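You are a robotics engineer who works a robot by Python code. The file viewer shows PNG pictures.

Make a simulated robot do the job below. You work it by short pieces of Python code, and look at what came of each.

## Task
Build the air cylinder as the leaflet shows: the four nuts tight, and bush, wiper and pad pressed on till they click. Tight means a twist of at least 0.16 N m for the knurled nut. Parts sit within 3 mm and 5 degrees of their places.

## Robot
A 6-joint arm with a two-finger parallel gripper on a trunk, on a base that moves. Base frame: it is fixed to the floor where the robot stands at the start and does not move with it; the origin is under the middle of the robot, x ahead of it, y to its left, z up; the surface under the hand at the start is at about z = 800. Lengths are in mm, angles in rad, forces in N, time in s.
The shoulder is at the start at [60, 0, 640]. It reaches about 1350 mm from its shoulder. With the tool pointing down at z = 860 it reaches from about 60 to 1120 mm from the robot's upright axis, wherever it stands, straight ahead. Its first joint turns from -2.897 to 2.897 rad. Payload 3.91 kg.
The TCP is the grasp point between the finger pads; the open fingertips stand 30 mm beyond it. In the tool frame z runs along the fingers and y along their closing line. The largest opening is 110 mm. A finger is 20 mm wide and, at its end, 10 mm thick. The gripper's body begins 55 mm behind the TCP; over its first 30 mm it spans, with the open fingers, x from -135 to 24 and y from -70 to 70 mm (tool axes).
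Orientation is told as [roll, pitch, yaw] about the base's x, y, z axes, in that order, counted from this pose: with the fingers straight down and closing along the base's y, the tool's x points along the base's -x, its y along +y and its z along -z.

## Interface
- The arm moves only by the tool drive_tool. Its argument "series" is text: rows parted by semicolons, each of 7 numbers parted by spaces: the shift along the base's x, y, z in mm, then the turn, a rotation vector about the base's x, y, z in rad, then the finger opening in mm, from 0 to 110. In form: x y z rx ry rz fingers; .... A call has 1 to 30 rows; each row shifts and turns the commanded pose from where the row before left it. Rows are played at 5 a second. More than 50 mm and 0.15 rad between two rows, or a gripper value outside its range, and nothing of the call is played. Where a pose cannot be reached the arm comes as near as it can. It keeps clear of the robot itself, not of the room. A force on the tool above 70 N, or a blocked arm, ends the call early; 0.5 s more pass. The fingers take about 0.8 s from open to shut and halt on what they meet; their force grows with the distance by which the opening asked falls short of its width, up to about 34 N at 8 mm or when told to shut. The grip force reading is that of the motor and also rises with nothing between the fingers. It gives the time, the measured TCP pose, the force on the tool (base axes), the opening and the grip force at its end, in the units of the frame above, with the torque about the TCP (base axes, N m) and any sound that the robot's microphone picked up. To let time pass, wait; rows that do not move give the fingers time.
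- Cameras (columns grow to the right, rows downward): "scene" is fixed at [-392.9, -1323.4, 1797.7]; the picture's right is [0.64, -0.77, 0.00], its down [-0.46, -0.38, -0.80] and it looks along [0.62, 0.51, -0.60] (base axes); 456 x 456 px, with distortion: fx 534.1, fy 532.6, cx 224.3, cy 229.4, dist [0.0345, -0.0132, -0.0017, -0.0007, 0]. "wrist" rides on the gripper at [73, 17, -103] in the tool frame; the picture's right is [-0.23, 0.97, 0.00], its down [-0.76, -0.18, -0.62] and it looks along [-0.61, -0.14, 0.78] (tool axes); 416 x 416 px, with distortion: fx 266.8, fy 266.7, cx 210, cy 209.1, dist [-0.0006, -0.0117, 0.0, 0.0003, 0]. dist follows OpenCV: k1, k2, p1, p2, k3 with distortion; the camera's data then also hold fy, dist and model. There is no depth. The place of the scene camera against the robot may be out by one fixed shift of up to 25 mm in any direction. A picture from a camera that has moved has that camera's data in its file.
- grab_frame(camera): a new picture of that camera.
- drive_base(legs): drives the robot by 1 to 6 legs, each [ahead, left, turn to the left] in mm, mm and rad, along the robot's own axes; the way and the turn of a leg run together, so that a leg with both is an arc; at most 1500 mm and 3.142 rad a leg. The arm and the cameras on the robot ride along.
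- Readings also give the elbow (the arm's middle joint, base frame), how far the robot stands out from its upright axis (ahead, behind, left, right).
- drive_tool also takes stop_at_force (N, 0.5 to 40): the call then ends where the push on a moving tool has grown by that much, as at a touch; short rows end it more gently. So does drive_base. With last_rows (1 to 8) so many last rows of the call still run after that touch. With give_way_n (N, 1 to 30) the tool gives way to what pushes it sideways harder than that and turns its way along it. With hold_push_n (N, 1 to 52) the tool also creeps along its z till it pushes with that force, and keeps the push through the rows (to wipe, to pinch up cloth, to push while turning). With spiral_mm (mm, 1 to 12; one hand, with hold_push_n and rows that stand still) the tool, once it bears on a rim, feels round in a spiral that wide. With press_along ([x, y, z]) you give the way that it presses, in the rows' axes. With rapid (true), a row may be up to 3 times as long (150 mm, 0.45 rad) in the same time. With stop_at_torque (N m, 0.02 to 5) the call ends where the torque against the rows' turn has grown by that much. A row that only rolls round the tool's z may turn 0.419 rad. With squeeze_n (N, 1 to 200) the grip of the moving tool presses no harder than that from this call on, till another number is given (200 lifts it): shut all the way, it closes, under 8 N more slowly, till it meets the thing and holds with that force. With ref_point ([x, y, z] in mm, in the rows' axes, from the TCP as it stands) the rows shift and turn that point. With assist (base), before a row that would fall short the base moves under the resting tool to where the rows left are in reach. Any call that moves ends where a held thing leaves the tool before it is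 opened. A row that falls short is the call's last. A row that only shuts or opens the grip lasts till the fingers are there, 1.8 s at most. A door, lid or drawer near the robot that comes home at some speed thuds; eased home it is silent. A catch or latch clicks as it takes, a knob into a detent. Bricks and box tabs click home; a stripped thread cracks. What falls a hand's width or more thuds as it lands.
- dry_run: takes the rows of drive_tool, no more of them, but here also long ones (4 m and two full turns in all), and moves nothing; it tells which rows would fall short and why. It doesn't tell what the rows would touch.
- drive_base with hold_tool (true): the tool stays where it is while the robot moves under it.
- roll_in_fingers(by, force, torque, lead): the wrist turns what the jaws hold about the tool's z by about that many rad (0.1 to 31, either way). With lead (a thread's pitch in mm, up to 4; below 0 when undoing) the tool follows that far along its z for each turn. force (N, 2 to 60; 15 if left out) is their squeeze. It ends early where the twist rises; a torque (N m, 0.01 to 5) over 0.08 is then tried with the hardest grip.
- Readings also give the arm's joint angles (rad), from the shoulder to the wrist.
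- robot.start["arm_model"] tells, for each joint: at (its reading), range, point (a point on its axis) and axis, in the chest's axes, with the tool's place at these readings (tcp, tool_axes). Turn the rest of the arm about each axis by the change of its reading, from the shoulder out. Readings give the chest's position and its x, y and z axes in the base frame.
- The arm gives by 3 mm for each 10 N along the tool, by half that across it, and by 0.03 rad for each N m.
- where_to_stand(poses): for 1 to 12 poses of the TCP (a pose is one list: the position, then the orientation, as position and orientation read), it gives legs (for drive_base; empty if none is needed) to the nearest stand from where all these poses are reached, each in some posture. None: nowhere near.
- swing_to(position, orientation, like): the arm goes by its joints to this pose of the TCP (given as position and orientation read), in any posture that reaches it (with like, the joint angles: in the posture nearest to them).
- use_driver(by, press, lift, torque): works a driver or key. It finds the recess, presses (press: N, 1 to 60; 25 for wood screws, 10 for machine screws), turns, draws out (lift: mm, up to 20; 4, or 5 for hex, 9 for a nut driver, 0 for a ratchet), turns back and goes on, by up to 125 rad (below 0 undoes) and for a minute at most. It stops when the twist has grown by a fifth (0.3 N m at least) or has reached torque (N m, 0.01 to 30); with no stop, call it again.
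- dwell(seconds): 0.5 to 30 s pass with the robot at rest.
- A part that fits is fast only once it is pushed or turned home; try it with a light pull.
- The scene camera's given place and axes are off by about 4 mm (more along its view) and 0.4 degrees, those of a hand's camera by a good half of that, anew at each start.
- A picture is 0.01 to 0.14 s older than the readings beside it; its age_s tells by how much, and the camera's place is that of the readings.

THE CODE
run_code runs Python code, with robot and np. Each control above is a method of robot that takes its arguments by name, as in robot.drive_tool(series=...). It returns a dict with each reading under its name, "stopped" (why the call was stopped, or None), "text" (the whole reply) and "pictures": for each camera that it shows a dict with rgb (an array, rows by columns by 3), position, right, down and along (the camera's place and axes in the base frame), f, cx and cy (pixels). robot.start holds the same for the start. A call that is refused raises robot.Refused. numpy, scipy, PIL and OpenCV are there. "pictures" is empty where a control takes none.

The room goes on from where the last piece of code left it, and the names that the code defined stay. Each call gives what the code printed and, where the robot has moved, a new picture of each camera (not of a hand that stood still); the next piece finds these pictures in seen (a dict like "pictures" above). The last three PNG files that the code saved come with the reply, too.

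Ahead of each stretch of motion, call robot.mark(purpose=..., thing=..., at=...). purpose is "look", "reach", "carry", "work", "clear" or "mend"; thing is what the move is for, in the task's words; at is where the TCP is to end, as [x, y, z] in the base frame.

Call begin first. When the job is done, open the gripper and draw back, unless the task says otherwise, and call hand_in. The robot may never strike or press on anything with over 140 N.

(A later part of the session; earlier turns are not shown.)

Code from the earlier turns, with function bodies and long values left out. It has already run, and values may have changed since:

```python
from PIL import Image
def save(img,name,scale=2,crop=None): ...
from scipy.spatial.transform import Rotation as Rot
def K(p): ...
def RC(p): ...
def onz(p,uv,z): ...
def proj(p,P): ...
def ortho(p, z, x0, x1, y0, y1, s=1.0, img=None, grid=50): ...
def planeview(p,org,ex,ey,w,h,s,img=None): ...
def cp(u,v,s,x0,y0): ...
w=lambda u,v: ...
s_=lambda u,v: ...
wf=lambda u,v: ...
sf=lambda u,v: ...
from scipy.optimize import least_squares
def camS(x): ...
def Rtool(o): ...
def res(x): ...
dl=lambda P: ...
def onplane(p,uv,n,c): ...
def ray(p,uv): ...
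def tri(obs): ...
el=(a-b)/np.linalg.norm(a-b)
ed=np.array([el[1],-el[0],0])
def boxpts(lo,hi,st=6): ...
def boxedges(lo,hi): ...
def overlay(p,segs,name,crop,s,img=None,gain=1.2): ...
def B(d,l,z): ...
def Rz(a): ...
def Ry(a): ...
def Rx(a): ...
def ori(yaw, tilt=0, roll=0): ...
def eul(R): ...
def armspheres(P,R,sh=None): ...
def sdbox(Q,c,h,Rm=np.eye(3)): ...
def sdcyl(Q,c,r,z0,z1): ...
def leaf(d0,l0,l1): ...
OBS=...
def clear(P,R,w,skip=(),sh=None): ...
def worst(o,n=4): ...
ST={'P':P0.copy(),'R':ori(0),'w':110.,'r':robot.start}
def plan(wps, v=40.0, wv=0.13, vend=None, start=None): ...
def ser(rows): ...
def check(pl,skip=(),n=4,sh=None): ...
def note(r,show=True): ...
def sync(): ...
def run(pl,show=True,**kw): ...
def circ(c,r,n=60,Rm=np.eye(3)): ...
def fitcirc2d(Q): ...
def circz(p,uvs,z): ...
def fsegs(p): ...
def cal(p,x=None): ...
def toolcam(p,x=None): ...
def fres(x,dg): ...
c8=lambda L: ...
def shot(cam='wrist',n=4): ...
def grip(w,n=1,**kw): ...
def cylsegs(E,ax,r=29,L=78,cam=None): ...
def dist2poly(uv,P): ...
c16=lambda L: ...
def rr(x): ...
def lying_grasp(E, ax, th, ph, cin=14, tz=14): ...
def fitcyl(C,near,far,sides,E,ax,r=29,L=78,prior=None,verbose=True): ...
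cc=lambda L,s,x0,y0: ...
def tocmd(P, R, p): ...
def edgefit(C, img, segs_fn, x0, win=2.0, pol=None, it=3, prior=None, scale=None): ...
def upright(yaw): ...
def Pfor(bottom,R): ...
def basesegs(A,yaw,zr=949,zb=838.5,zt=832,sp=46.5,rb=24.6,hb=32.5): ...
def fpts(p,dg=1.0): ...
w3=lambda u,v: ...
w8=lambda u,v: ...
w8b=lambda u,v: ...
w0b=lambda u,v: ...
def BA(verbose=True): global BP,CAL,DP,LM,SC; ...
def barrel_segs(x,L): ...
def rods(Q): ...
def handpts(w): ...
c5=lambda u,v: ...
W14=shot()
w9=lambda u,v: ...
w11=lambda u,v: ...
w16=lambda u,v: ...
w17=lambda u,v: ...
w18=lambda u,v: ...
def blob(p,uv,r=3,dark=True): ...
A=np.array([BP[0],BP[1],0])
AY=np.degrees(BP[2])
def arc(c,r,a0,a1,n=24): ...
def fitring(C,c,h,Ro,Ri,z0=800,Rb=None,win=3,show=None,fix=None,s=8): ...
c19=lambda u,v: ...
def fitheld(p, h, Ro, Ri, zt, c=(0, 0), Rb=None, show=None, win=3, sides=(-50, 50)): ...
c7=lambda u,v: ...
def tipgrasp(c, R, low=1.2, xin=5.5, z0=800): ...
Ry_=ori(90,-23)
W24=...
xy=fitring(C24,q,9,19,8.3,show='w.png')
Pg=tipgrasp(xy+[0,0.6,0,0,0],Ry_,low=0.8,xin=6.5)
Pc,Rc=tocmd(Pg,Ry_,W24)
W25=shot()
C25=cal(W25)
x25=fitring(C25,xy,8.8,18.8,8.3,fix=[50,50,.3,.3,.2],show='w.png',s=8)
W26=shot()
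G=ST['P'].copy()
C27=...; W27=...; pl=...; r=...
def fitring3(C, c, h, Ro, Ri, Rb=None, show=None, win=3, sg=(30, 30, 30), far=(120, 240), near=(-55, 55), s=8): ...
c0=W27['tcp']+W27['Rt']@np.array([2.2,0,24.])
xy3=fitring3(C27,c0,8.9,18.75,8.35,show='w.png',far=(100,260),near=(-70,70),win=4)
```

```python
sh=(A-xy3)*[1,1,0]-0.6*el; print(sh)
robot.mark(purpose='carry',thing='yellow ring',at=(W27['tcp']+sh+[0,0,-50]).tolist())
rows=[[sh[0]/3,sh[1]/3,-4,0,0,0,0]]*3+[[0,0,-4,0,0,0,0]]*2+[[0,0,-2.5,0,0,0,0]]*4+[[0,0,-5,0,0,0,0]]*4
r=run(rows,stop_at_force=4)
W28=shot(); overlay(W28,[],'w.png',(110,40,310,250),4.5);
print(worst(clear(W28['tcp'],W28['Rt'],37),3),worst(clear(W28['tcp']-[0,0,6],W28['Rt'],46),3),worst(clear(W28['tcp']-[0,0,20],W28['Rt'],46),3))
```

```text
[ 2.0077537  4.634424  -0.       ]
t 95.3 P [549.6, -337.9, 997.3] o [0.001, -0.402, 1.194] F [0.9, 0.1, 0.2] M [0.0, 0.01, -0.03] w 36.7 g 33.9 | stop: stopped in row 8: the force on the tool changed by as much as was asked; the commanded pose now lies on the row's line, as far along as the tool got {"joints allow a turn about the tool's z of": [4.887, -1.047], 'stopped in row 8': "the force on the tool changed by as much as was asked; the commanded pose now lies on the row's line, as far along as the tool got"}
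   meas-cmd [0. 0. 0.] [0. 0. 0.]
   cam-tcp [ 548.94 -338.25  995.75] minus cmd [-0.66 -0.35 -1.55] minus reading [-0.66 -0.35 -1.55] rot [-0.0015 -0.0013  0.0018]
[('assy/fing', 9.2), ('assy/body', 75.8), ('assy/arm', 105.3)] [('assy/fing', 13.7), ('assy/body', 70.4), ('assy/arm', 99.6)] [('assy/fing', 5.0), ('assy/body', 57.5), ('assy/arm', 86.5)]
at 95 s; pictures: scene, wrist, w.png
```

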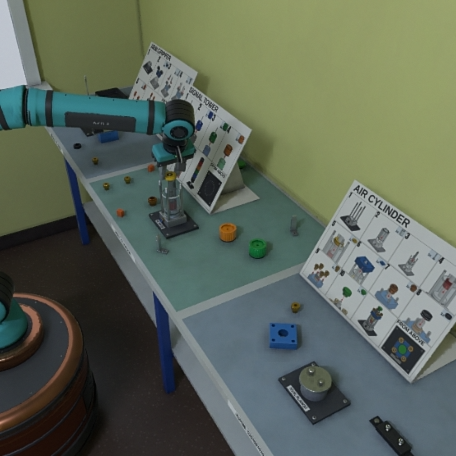

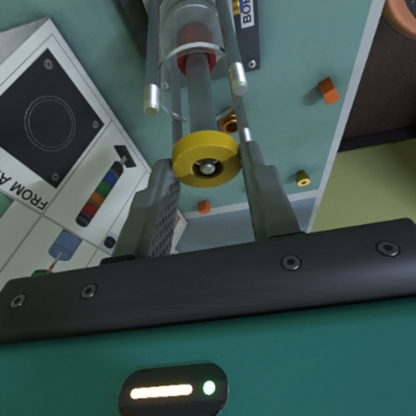

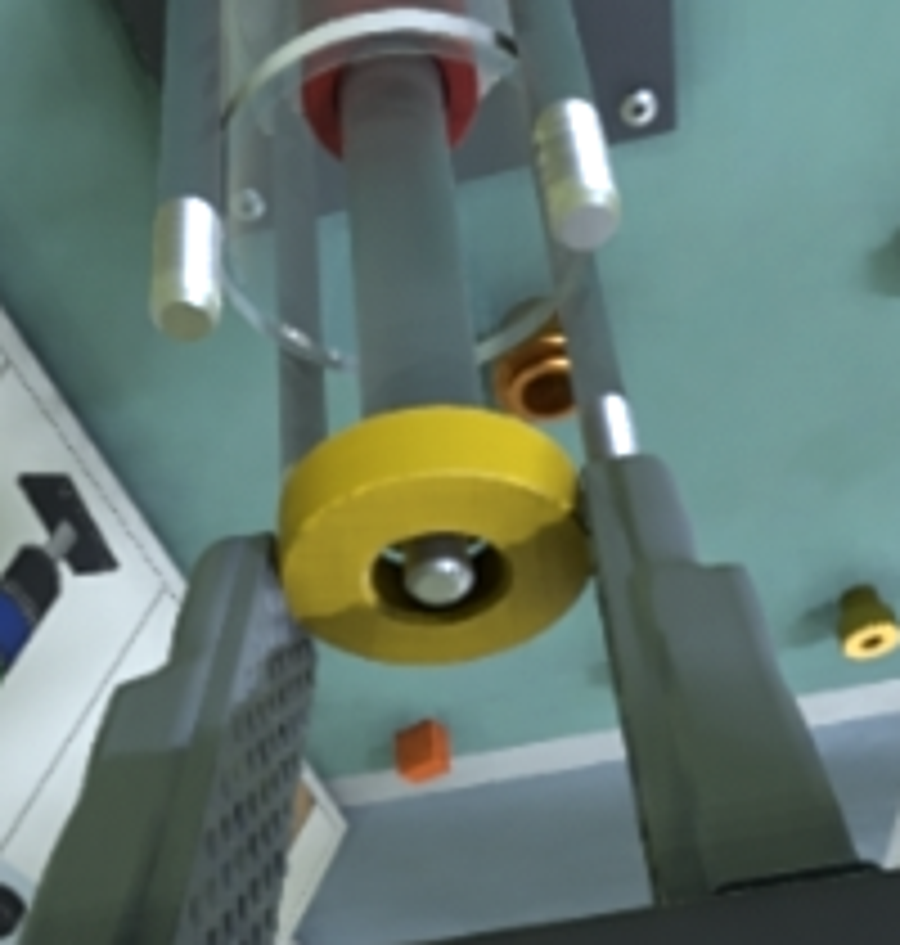

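```python
def locate(C,clicks,freez=False):
    # clicks: {'FL':uv,...} tie-rod top centres -> axis position in this picture's terms
    def P(k,x): return np.array([x[0],x[1],BP[3]+x[2]])+Rz(BP[2])@np.array([(-1 if k[0]=='F' else 1)*BP[6]/2,(1 if k[1]=='L' else -1)*BP[6]/2,0])
    s=least_squares(lambda x:np.r_[np.concatenate([(proj(C,P(k,x))[0]-uv)/.3 for k,uv in clicks.items()]),x[2]/(1.2 if freez else .01)],[A[0],A[1],0.])
    print('axis',s.x.round(2),'off',(s.x[:2]-A[:2]).round(2),'res',(s.fun[:-1]*.3).round(1)); return s.x
C28=cal(W28); c28=lambda u,v:cp(u,v,4.5,110,40)
ax28=locate(C28,{'BR':c28(184,319),'FR':c28(587,226)},True)
c0=W28['tcp']+W28['Rt']@np.array([3.2,0.25,22.4])
x28=fitring3(C28,c0,8.9,18.75,8.35,far=(100,260),near=(-70,70),win=2); print(x28-np.r_[ax28[:2],0],dl(x28-np.r_[ax28[:2],0]))
a=overlay(C28,[circ(np.r_[ax28[:2],972+ax28[2]],3),circ(np.r_[ax28[:2],963+ax28[2]],6.5),{'c':(0,255,255),'p':circ(x28-[0,0,8.9],8.35)},{'c':(0,255,255),'p':circ(x28,8.35)}],None,(185,145,232,190),15,gain=1.6)
b=overlay(C28,[],None,(185,145,232,190),15,gain=1.6);Image.fromarray(np.hstack([a,b])).save('w.png')
note(robot.dwell(seconds=0.5))
```

```text
axis [ 549.67 -333.63    0.1 ] off [-0.07 -0.82] res [ 0.1  0.2 -0.1 -0.2]
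ring3 [ 550.58 -333.06  974.19] 64 0.19
[  0.90569083   0.57287199 974.19242555] [  0.62798013   0.86838882 974.19242555]
t 95.9 P [549.7, -337.9, 997.3] o [0.001, -0.402, 1.194] F [-0.2, 0.7, 1.2] M [0.0, 0.0, 0.02] w 36.7 g 33.8 | stop: None {'mean force': [-0.25, -0.45, 0.31]}
at 96 s; pictures: scene, wrist, w.png
```

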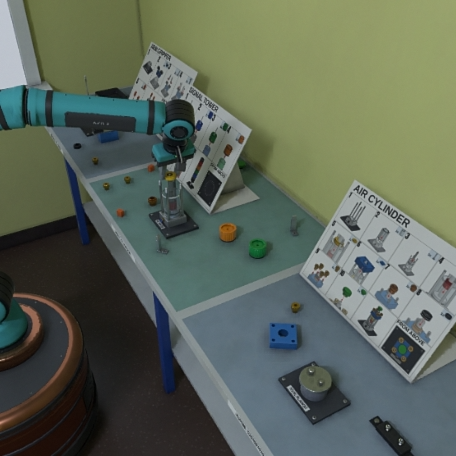

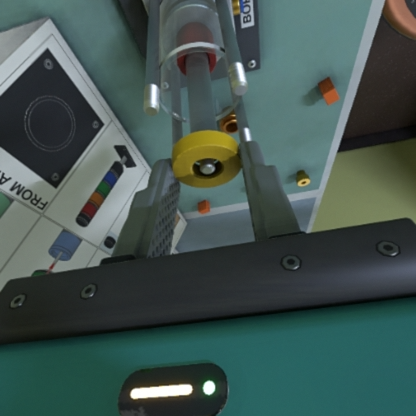

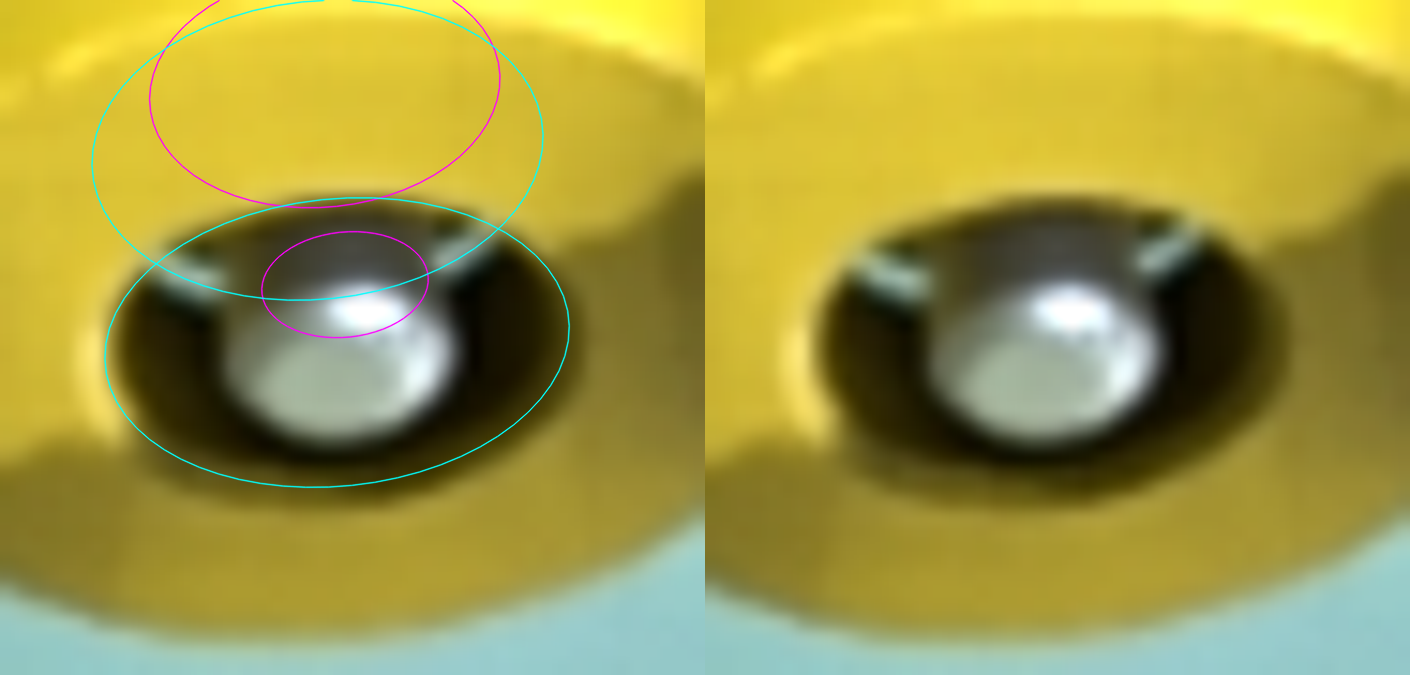

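```python
sh=-1.3*el-0.3*ed
rows=[[sh[0],sh[1],0,0,0,0,0]]+[[0,0,-2,0,0,0,0]]*4+[[0,0,-5,0,0,0,0]]*5
r=run(rows,stop_at_force=4)
W29=shot(); overlay(W29,[],'w.png',(110,40,310,250),4.5);
print(worst(clear(W29['tcp'],W29['Rt'],37),3),worst(clear(W29['tcp'],W29['Rt'],46),3))
```

```text
t 97.1 P [548.1, -338.5, 996.1] o [0.001, -0.402, 1.194] F [-0.4, 0.0, -1.3] M [-0.03, -0.01, 0.06] w 36.7 g 34.0 | stop: stopped in row 4: the force on the tool changed by as much as was asked; the commanded pose now lies on the row's line, as far along as the tool got {"joints allow a turn about the tool's z of": [4.887, -1.047], 'stopped in row 4': "the force on the tool changed by as much as was asked; the commanded pose now lies on the row's line, as far along as the tool got"}
   meas-cmd [0. 0. 0.] [0. 0. 0.]
   cam-tcp [ 549.09 -339.31  996.25] minus cmd [ 0.99 -0.81  0.15] minus reading [ 0.99 -0.81  0.15] rot [-0.0008 -0.002   0.0017]
[('assy/fing', 8.7), ('assy/body', 76.7), ('assy/arm', 106.1)] [('assy/fing', 13.2), ('assy/body', 76.7), ('assy/arm', 106.1)]
at 97 s; pictures: scene, wrist, w.png
```

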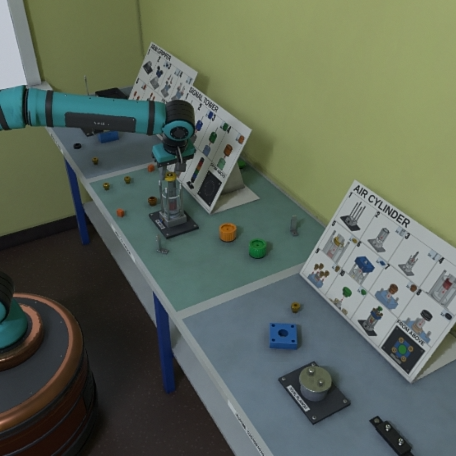

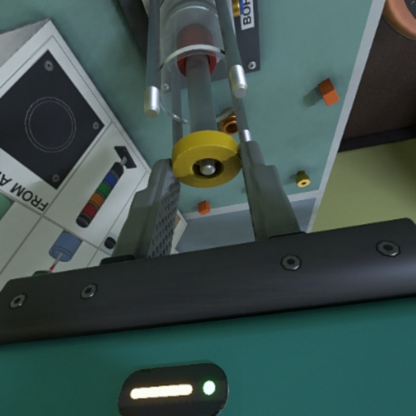

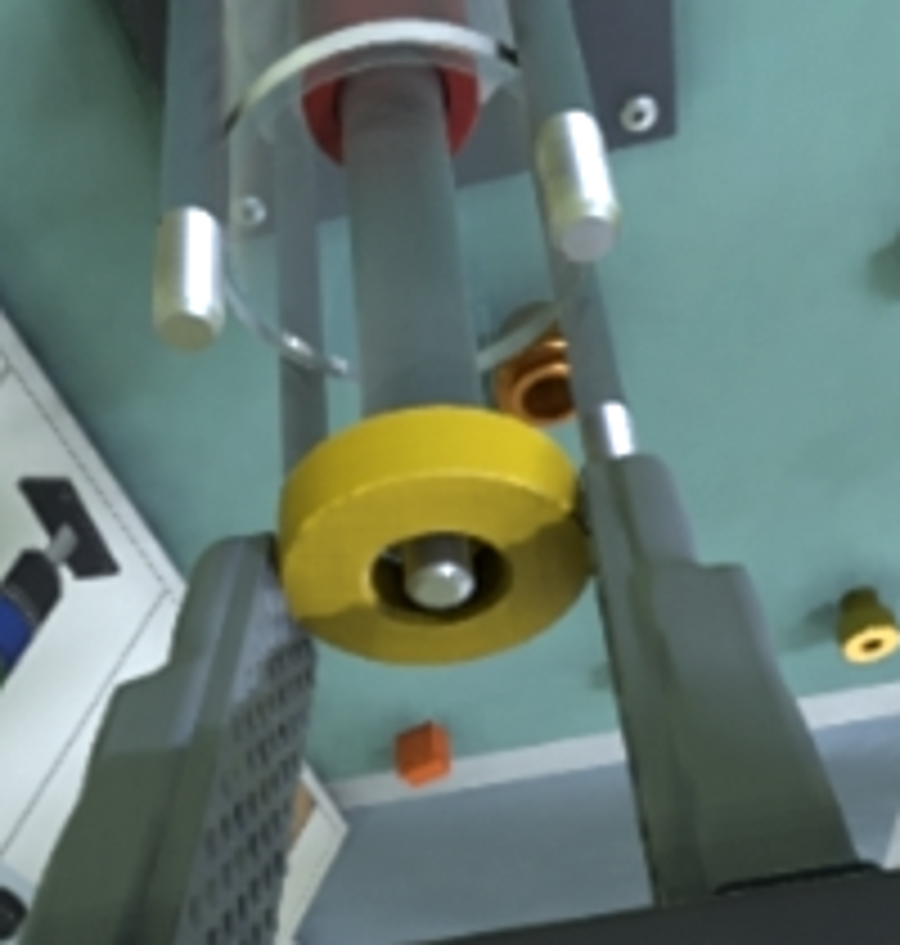

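```python
T14=toolcam(W14)
def tipsegs(x,R=np.eye(3),sgn=1):
    # x: cx,cy,ztop,H,chamfer
    c=lambda dz,r:circ([x[0],x[1],x[2]+sgn*dz],r,36)
    return [c(0,2.9),c(1.2,4),c(x[3],4),c(x[3],8-x[4]),c(x[3]+x[4],8)]
q=onz(T14,cp(287,772,5,150,70),-18.5); print(q)
a=overlay(T14,tipsegs([q[0],q[1],-18.5,10,1.5]),None,(185,185,232,240),15,gain=1.6); b=overlay(T14,[],None,(185,185,232,240),15,gain=1.6);Image.fromarray(np.hstack([a,b])).save('w2.png')
a=overlay(W28,[],None,(185,145,232,190),15,gain=2.2);b=overlay(W29,[],None,(185,145,232,190),15,gain=2.2);Image.fromarray(np.hstack([a,b])).save('w.png')
```

```text
[ -0.73944852  -0.32766119 -18.5       ]
at 97 s; pictures: w2.png, w.png
```

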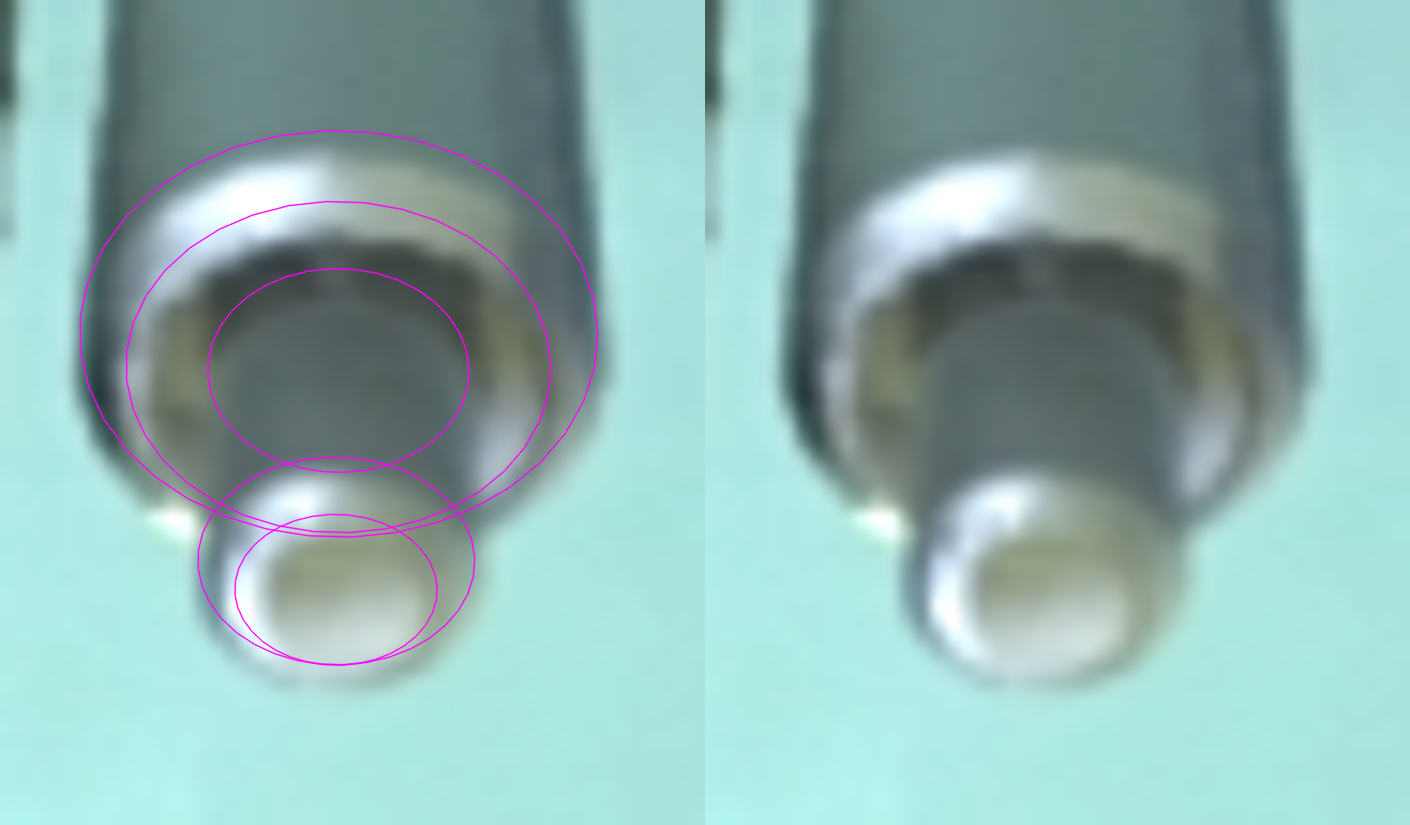

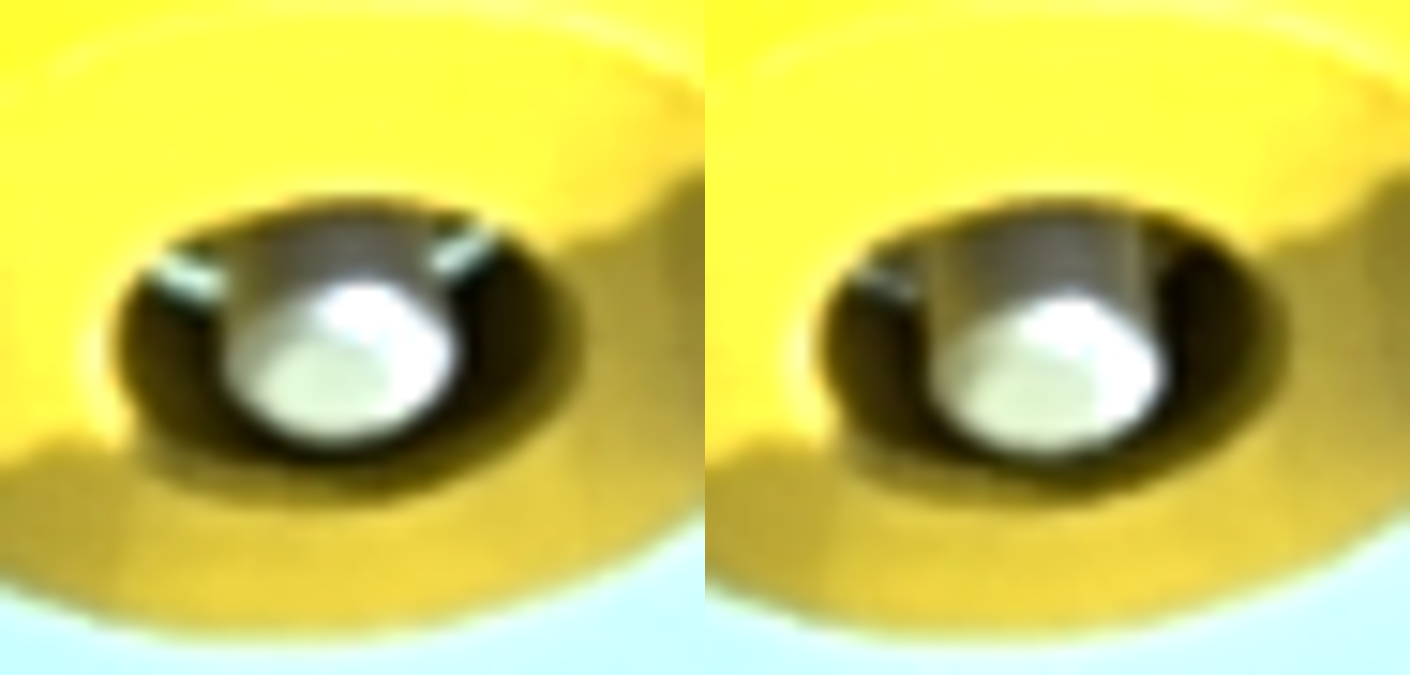

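```python
r=robot.dwell(seconds=2); note(r); print(dl(np.array(r['mean force'])))
W29=shot(n=8); C29=cal(W29)
overlay(W29,[],'w.png',(135,50,260,135),9);
S=shot('scene',10); a=overlay(S,[[A+[0,0,880],A+[0,0,975]]],None,(150,160,195,230),14,gain=1.4); S21=None
Image.fromarray(a).save('s.png')
```

```text
t 99.1 P [548.1, -338.4, 996.2] o [0.001, -0.402, 1.194] F [-0.7, 0.5, -1.0] M [0.02, 0.04, -0.04] w 36.7 g 33.8 | stop: None {'mean force': [-0.37, -0.36, -0.32]}
[-0.20974155 -0.47170805 -0.32      ]
   cam-tcp [ 549.09 -339.31  996.45] minus cmd [ 0.99 -0.81  0.35] minus reading [ 0.99 -0.91  0.25] rot [-0.0008 -0.002   0.0017]
at 99 s; pictures: scene, wrist, w.png, s.png
```

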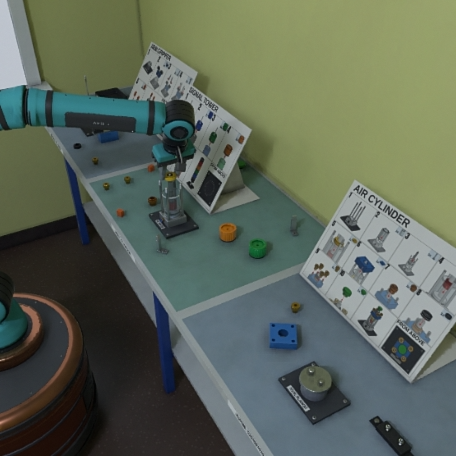

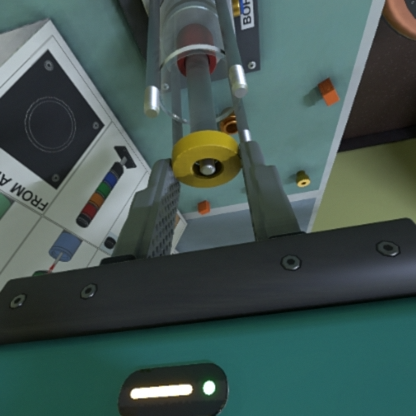

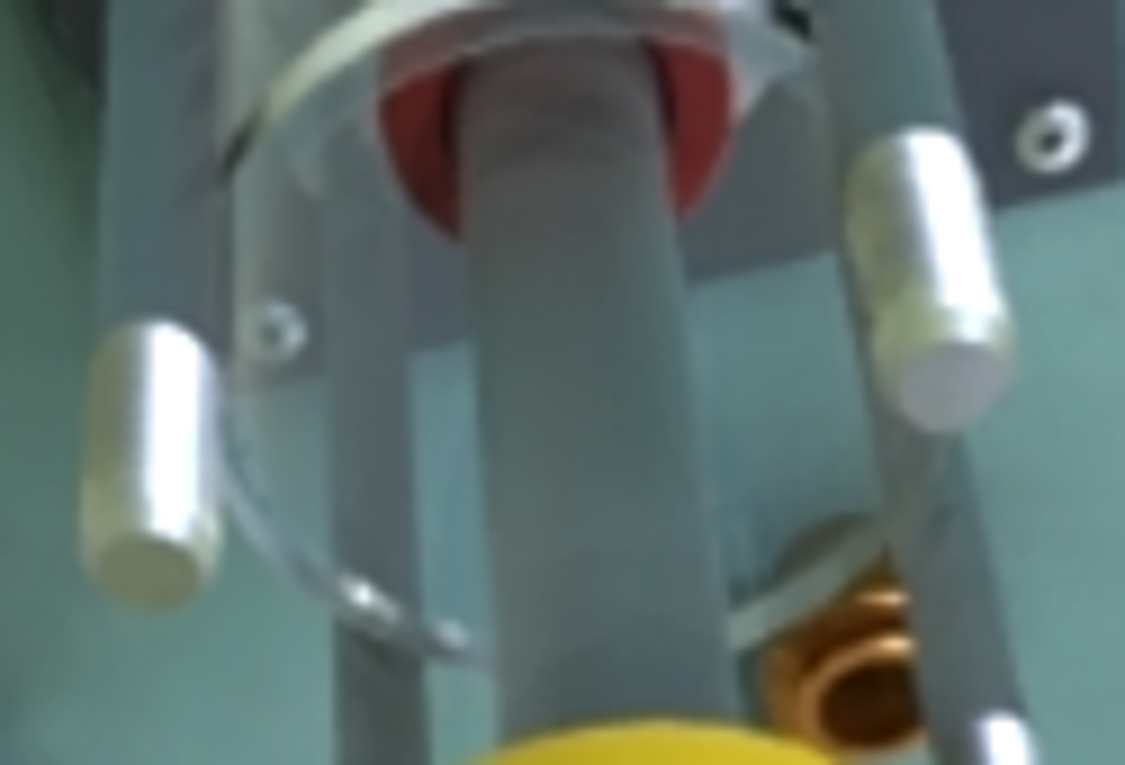

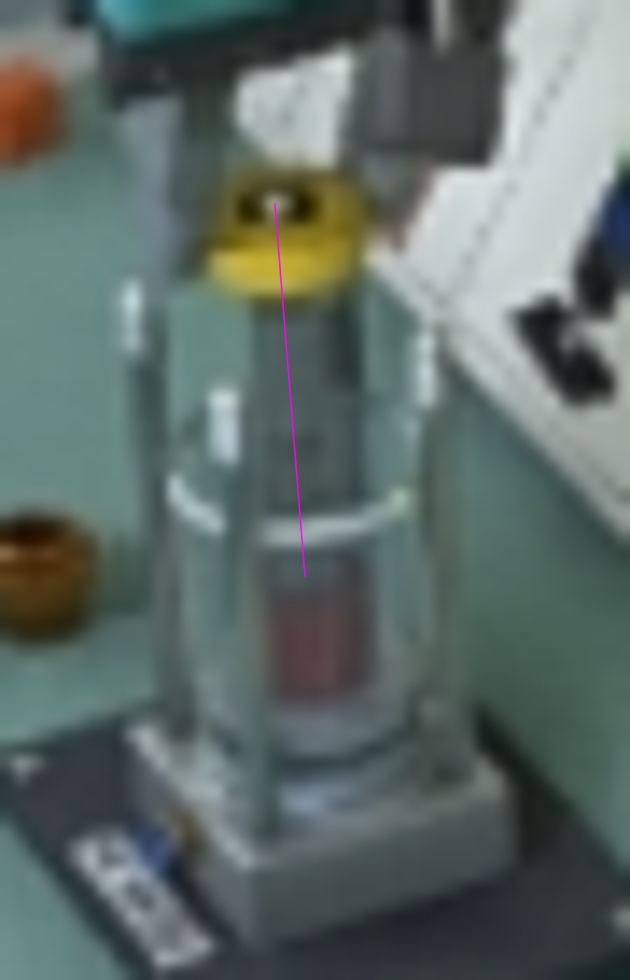

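```python
sh=-1.6*el-0.4*ed
rows=[[sh[0],sh[1],0.3,0,0,0,0]]+[[0,0,-1,0,0,0,0]]+[[0,0,-2,0,0,0,0]]*3+[[0,0,-5,0,0,0,0]]*5
r=run(rows,stop_at_force=5)
W30=shot(); overlay(W30,[],'w.png',(110,40,310,250),4.5);
print(worst(clear(W30['tcp'],W30['Rt'],37),3),worst(clear(W30['tcp'],W30['Rt'],46),3))
```

```text
t 101.6 P [547.9, -340.8, 964.2] o [0.001, -0.402, 1.194] F [0.3, 1.2, 0.4] M [0.03, 0.01, -0.03] w 36.7 g 34.2 | stop: None {"joints allow a turn about the tool's z of": [4.887, -0.873]}
   meas-cmd [ 0.77 -0.96 -0.2 ] [0. 0. 0.]
   cam-tcp [ 547.49 -341.38  962.3 ] minus cmd [ 0.36 -1.54 -2.1 ] minus reading [-0.41 -0.58 -1.9 ] rot [-0.0003 -0.0018  0.0016]
[('assy/fing', 4.9), ('assy/body', 46.4), ('assy/arm', 75.5)] [('assy/fing', 5.0), ('assy/body', 46.4), ('assy/arm', 75.5)]
at 102 s; pictures: scene, wrist, w.png
```

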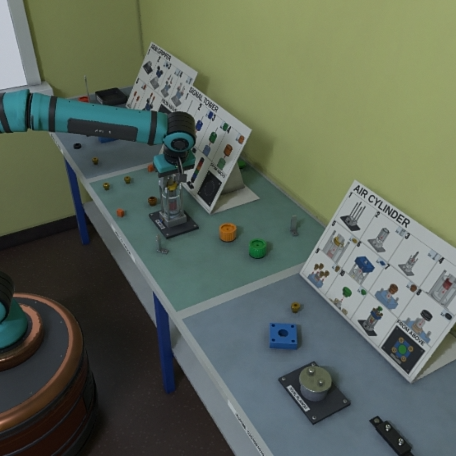

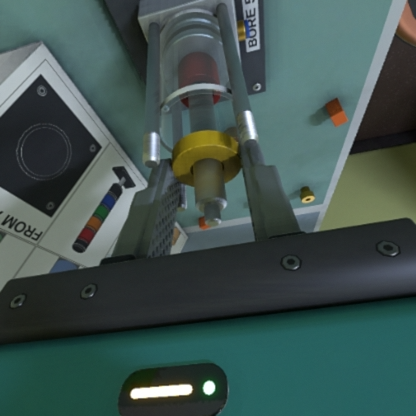

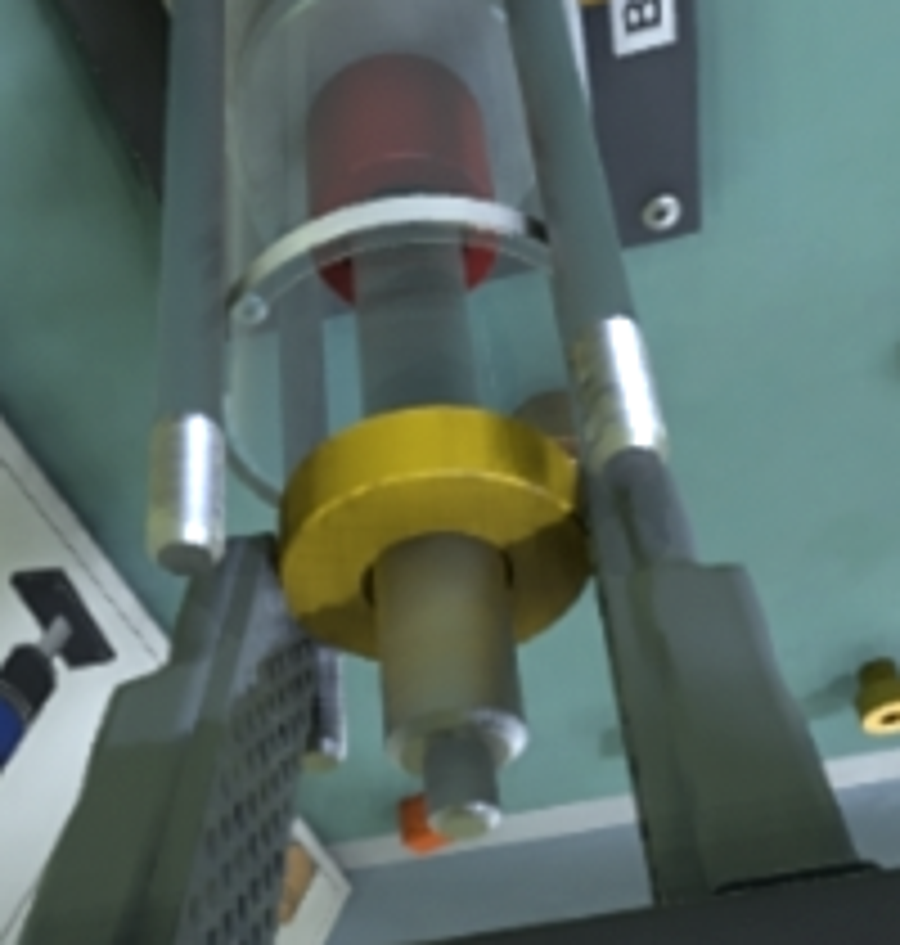

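```python
robot.mark(purpose='clear',thing='yellow ring',at=ST['P'].tolist())
r=grip(46,2)
W31=shot(); overlay(W31,[],'w0.png',(110,20,310,250),3.5)
OBS['assy']=lambda Q:np.min([rods(Q),sdcyl(Q,A,29,800,911),sdcyl(Q,A,8,800,975)],0)
G=ST['P'].copy(); Rg=ST['R'].copy(); cap=np.array([363.3,-873.4,822.7]); Rcap=ori(35.5)
pl=plan([(G+[0,0,25]-4*el,Rg,46),(G+[0,0,55]-30*el,Rg,50),(np.array([440,-660,990.]),ori(48,-8),78),(cap+[0,0,85],Rcap,86)],v=[18,28,46,40])
if check(pl)>3:
    robot.mark(purpose='reach',thing='blue end cap',at=pl['Q'][-1].tolist())
    r=run(pl); W32=shot(); C32=cal(W32); overlay(W32,[],'w.png',(130,50,290,210),6)
    S=shot('scene',8); save(np.clip(S['rgb']*1.4,0,255).astype(np.uint8),'s.png',10,(140,165,210,245))
```

```text
t 102.2 P [547.9, -340.5, 964.3] o [0.003, -0.404, 1.194] F [-0.1, -0.6, 0.5] M [0.03, 0.03, 0.0] w 45.7 g 0.0 | stop: None {'mean force': [-0.11, 0.35, 0.03], "joints allow a turn about the tool's z of": [4.887, -0.873]}
   meas-cmd [ 0.77 -0.66 -0.1 ] [0.0025 0.001  0.0008]
   cam-tcp [ 547.44 -341.13  962.43] minus cmd [ 0.31 -1.29 -1.97] minus reading [-0.46 -0.63 -1.87] rot [ 0.0005 -0.001   0.0015]
19 rows; clear [('assy/fing', 6.4), ('assy/body', 52.1), ('table/fing', 77.7), ('assy/arm', 81.1)]
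t 106.5 P [363.7, -874.3, 908.9] o [0.005, 0.002, 0.627] F [0.0, -0.1, -0.3] M [-0.04, 0.02, 0.03] w 85.4 g 0.1 | stop: None {"joints allow a turn about the tool's z of": [4.712, -1.047]}
   meas-cmd [ 0.4 -0.9  1.2] [0.0029 0.0045 0.0074]
   cam-tcp [ 363.51 -875.35  906.4 ] minus cmd [ 0.21 -1.95 -1.3 ] minus reading [-0.19 -1.05 -2.5 ] rot [0.0011 0.0047 0.0072]
at 106 s; pictures: scene, wrist, w0.png, w.png, s.png
```

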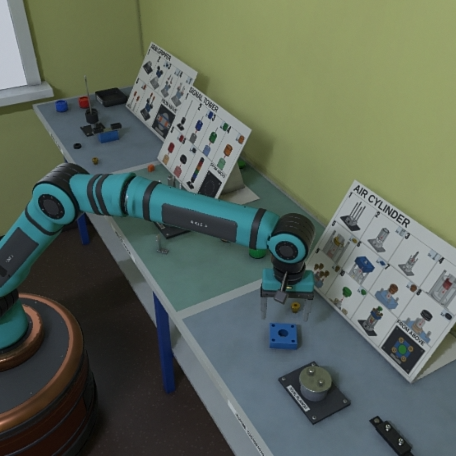

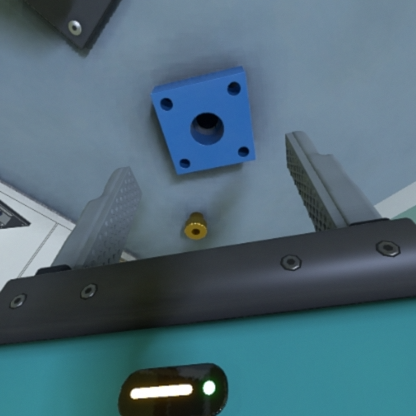

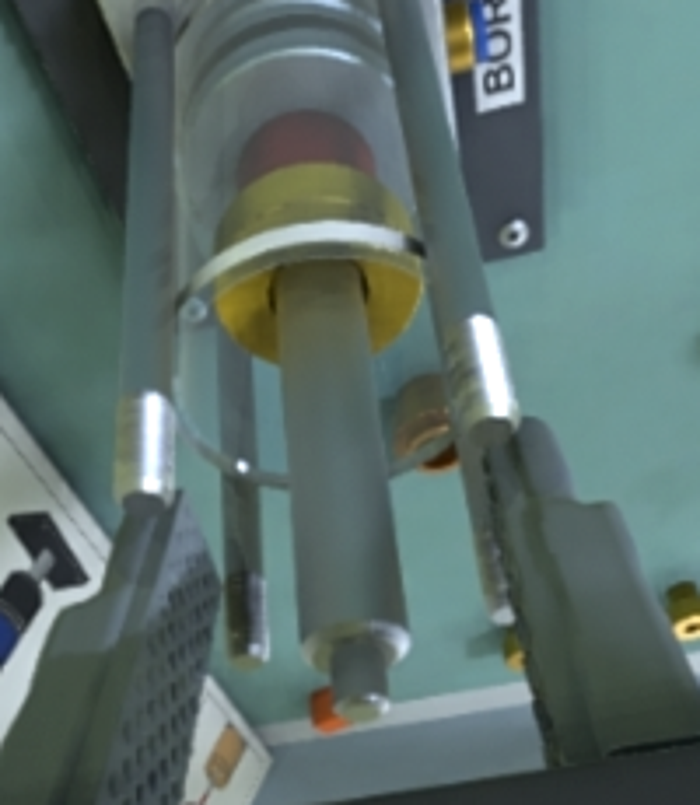

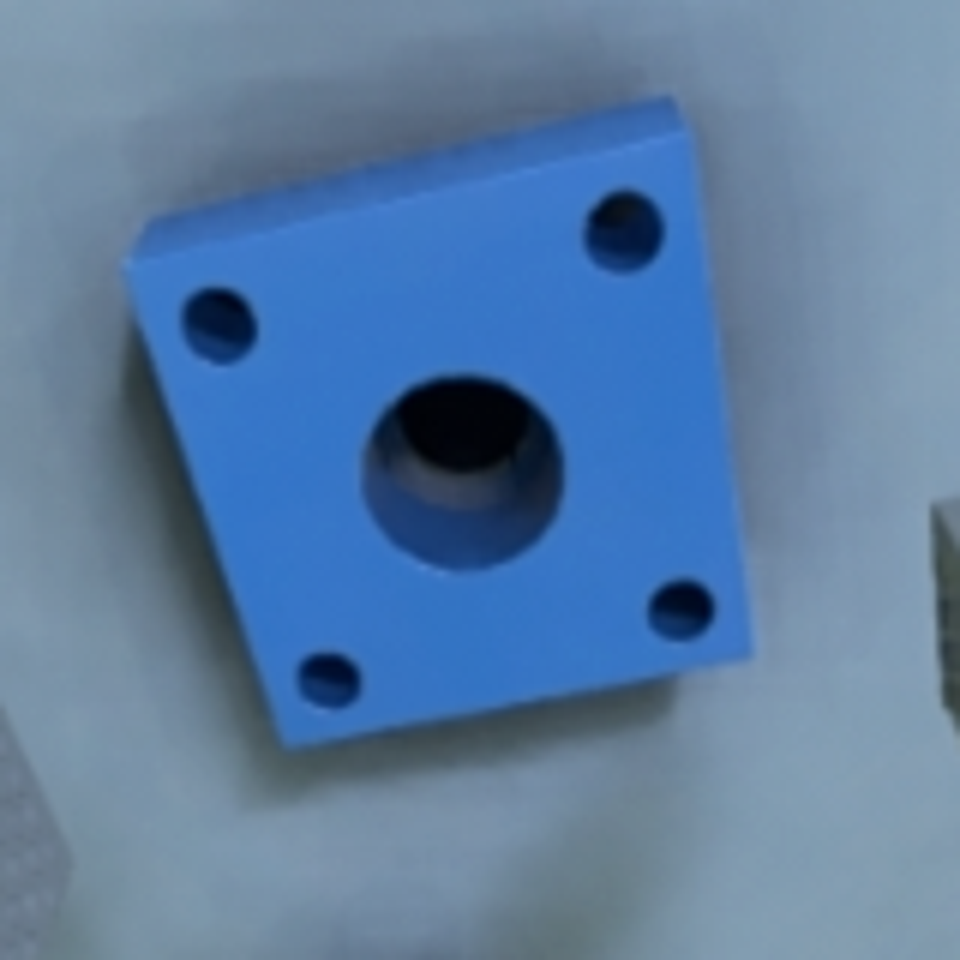

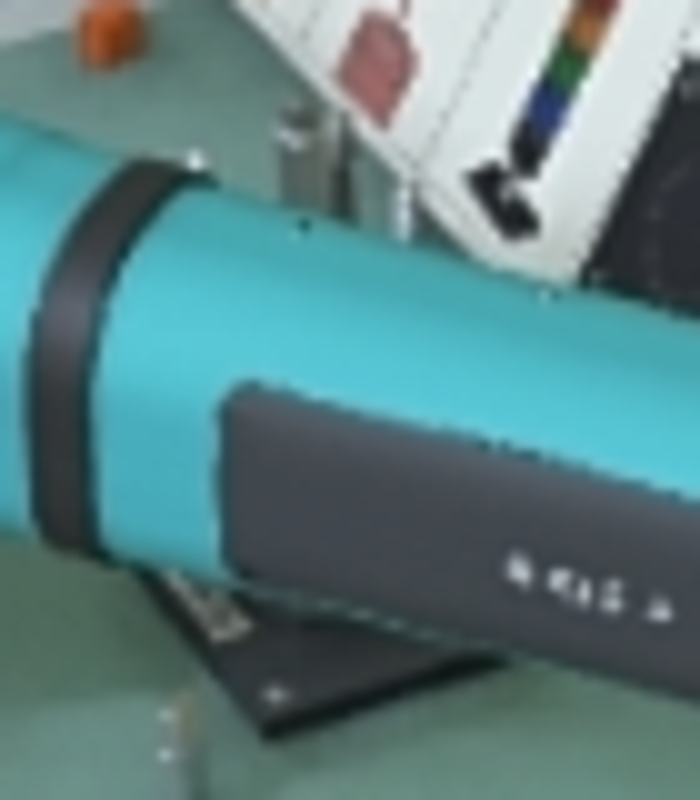

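```python
def capsegs(x,sp=46.5,edges=(0,1,2,3)):
    c=x[:3]; R=Rz(x[3]); s=[circ(c,x[5],32)]
    for i in(-1,1):
        for j in(-1,1): s.append(circ(c+R@np.array([i*sp/2,j*sp/2,0]),x[4],16))
    K_=[(-1,-1),(-1,1),(1,1),(1,-1),(-1,-1)]
    for e in edges:
        a=c+R@np.r_[np.array(K_[e])*x[6],0]; b=c+R@np.r_[np.array(K_[e+1])*x[6],0]; s.append(np.linspace(a,b,14)[1:-1])
    return s
q=onz(C32,cp(463,475,6,130,50),822.7)
xc,n,e=edgefit(C32,C32['rgb'],lambda x:capsegs(x,edges=(1,2,3)),np.r_[q,np.radians(35.5),4.4,12,32],win=3,it=4,scale=[1,1,1,.02,1,1,1]); print(xc.round(2),np.degrees(xc[3]),n,e)
overlay(C32,capsegs(xc),'w2.png',(130,50,290,210),5)
print('plate bottom z',[ (lambda d,o,P:(o+d*(np.linalg.norm((P-o)[:2])/np.linalg.norm(d[:2])))[2])(ray(C32,cp(*uv,6,130,50)),np.array(C32['position']),xc[:3]+Rz(xc[3])@np.array([-xc[6],j*xc[6],0])) for uv,j in [((150,220),-1),((673,96),1)]])
Rcap=ori(np.degrees(xc[3])); Pg=np.r_[xc[:2],xc[2]+15]; Pc,Rc=tocmd(Pg,Rcap,W32)
robot.mark(purpose='reach',thing='blue end cap',at=Pg.tolist())
r=run(plan([(Pc,Rc,78)],v=22))
r=grip(0)
W33=shot(); overlay(W33,[],'w.png',(110,90,310,260),5);
```

```text
[ 363.17 -876.33  823.46    0.62    4.16   12.1    31.91] 35.461399710933144 137 0.0991468914886091
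plate bottom z [np.float64(803.8181420186812), np.float64(804.8608231958692)]
t 108.2 P [364.3, -873.7, 839.7] o [0.001, 0.003, 0.617] F [-0.1, 0.0, 1.1] M [0.05, 0.0, -0.03] w 77.8 g 0.1 | stop: None {"joints allow a turn about the tool's z of": [4.712, -1.047]}
   meas-cmd [ 1.34  0.68 -0.05] [0.0001 0.0077 0.0053]
t 109.2 P [364.5, -873.8, 840.1] o [-0.004, 0.003, 0.617] F [-0.5, -0.8, -0.1] M [0.02, 0.05, 0.0] w 63.4 g 34.1 | stop: None {'mean force': [-0.15, -0.14, 0.06], "joints allow a turn about the tool's z of": [4.712, -1.047]}
   meas-cmd [1.54 0.58 0.35] [-0.0039  0.0049  0.0053]
   cam-tcp [ 362.77 -875.23  839.45] minus cmd [-0.19 -0.85 -0.3 ] minus reading [-1.73 -1.43 -0.65] rot [-0.0058  0.0041  0.0041]
at 109 s; pictures: scene, wrist, w2.png, w.png
```

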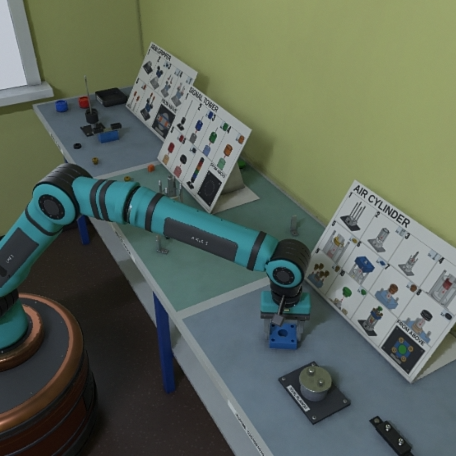

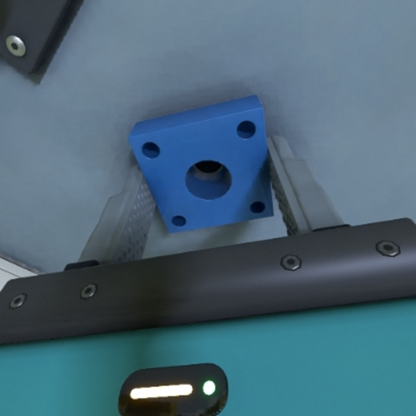

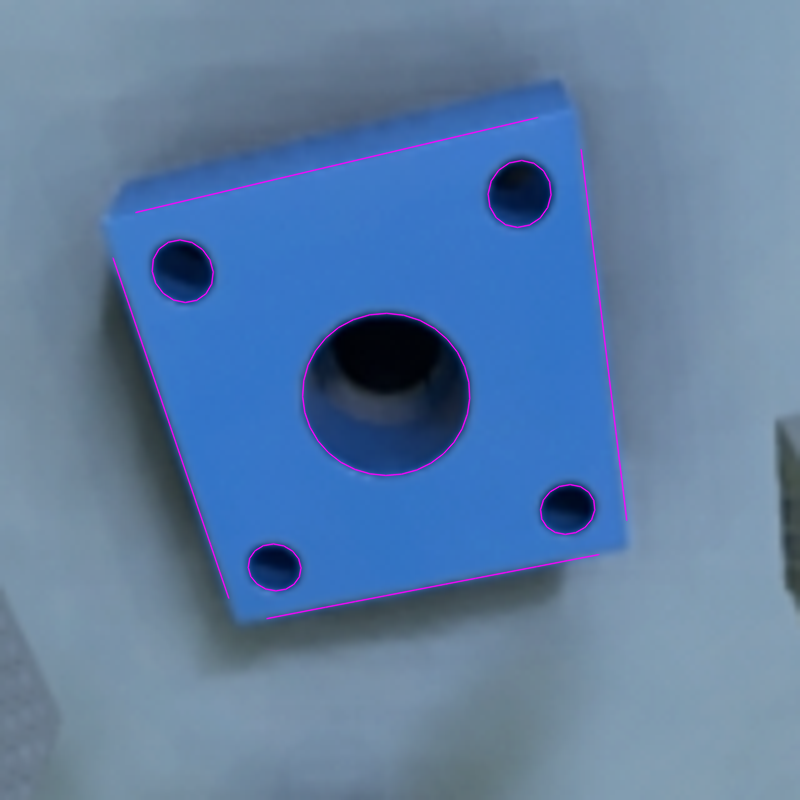

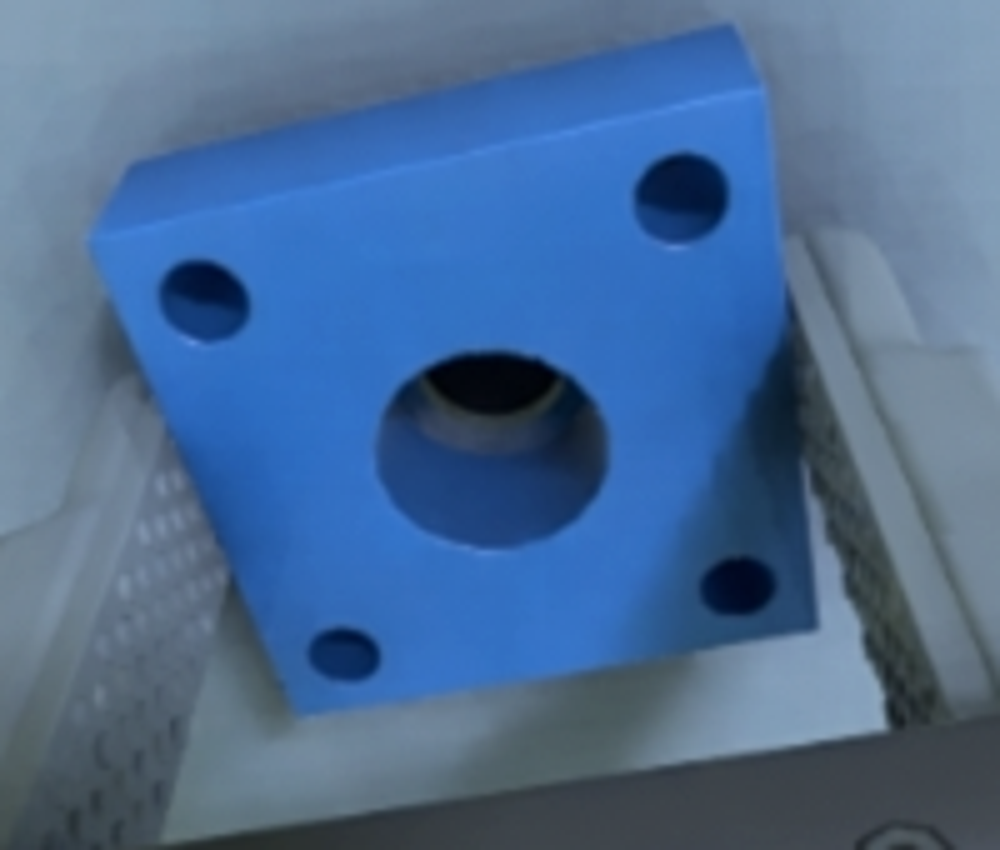

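```python
def cap6(x,sp=46.5,edges=(0,1,2,3)):
    R=Rot.from_rotvec([x[7],x[8],0]).as_matrix(); return [(s-x[:3])@R.T+x[:3] for s in capsegs(x[:7],sp,edges)]
def fitcap(p,x0):
    T=toolcam(p); x,n,e=edgefit(T,p['rgb'],lambda x:cap6(x,edges=(3,)),x0,win=3,it=4,scale=[1,1,1,.02,1,1,1,.02,.02],prior=lambda x:(x[6:7]-31.9)/.1); print(x.round(3),n,e); return x
hc=fitcap(W33,np.array([0,0,16,0,4.16,12.1,31.9,0,0]))
G=ST['P'].copy(); RW=ori(AY+90); tgt=np.r_[A[:2],1028.]
pl=plan([(G+[0,3,35],ST['R']),(np.array([410,-740,965.]),ori(45)),(np.array([525,-420,1036.]),RW),(tgt,RW)],v=[20,38,44,30])
pl2=dict(pl);pl2['W']=pl['W']*0+64
if check(pl2,skip=('table',))>10:
    robot.mark(purpose='carry',thing='blue end cap',at=tgt.tolist())
    r=run(pl); W34=shot(n=8); C34=cal(W34); hc2=fitcap(W34,hc)
    a=overlay(C34,basesegs(A,AY,BP[3],BP[4],BP[5],BP[6],24.5,BP[7])+[circ(A+[0,0,910],29)],None,(145,20,275,150),5.5);b=overlay(W34,[],None,(145,20,275,150),5.5); Image.fromarray(np.hstack([a,b])).save('w.png')
    overlay(toolcam(W34),cap6(hc2),'w2.png',(110,90,310,260),4)
```

```text
[-0.127  0.117 14.717 -0.001  4.245 12.173 31.891 -0.001 -0.004] 113 0.09500508643757924
19 rows; clear [('assy/fing', 33.3), ('tower_fix/body', 82.2), ('tower_fix/cam', 83.6), ('tower_fix/fing', 92.0)]
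t 113.5 P [550.3, -334.0, 1029.0] o [-0.001, 0.003, 1.2] F [0.5, 0.6, -1.2] M [0.02, 0.01, 0.02] w 63.4 g 33.5 | stop: None {"joints allow a turn about the tool's z of": [4.712, -1.222]}
   meas-cmd [ 0.56 -1.19  1.  ] [-0.0032  0.0002  0.0021]
   cam-tcp [ 549.86 -334.41 1028.85] minus cmd [ 0.12 -1.6   0.85] minus reading [-0.44 -0.41 -0.15] rot [-0.0029  0.0018  0.0016]
[-0.146  0.162 14.683  0.     4.207 12.204 31.927 -0.001 -0.002] 113 0.10685365360903061
at 113 s; pictures: scene, wrist, w.png, w2.png
```

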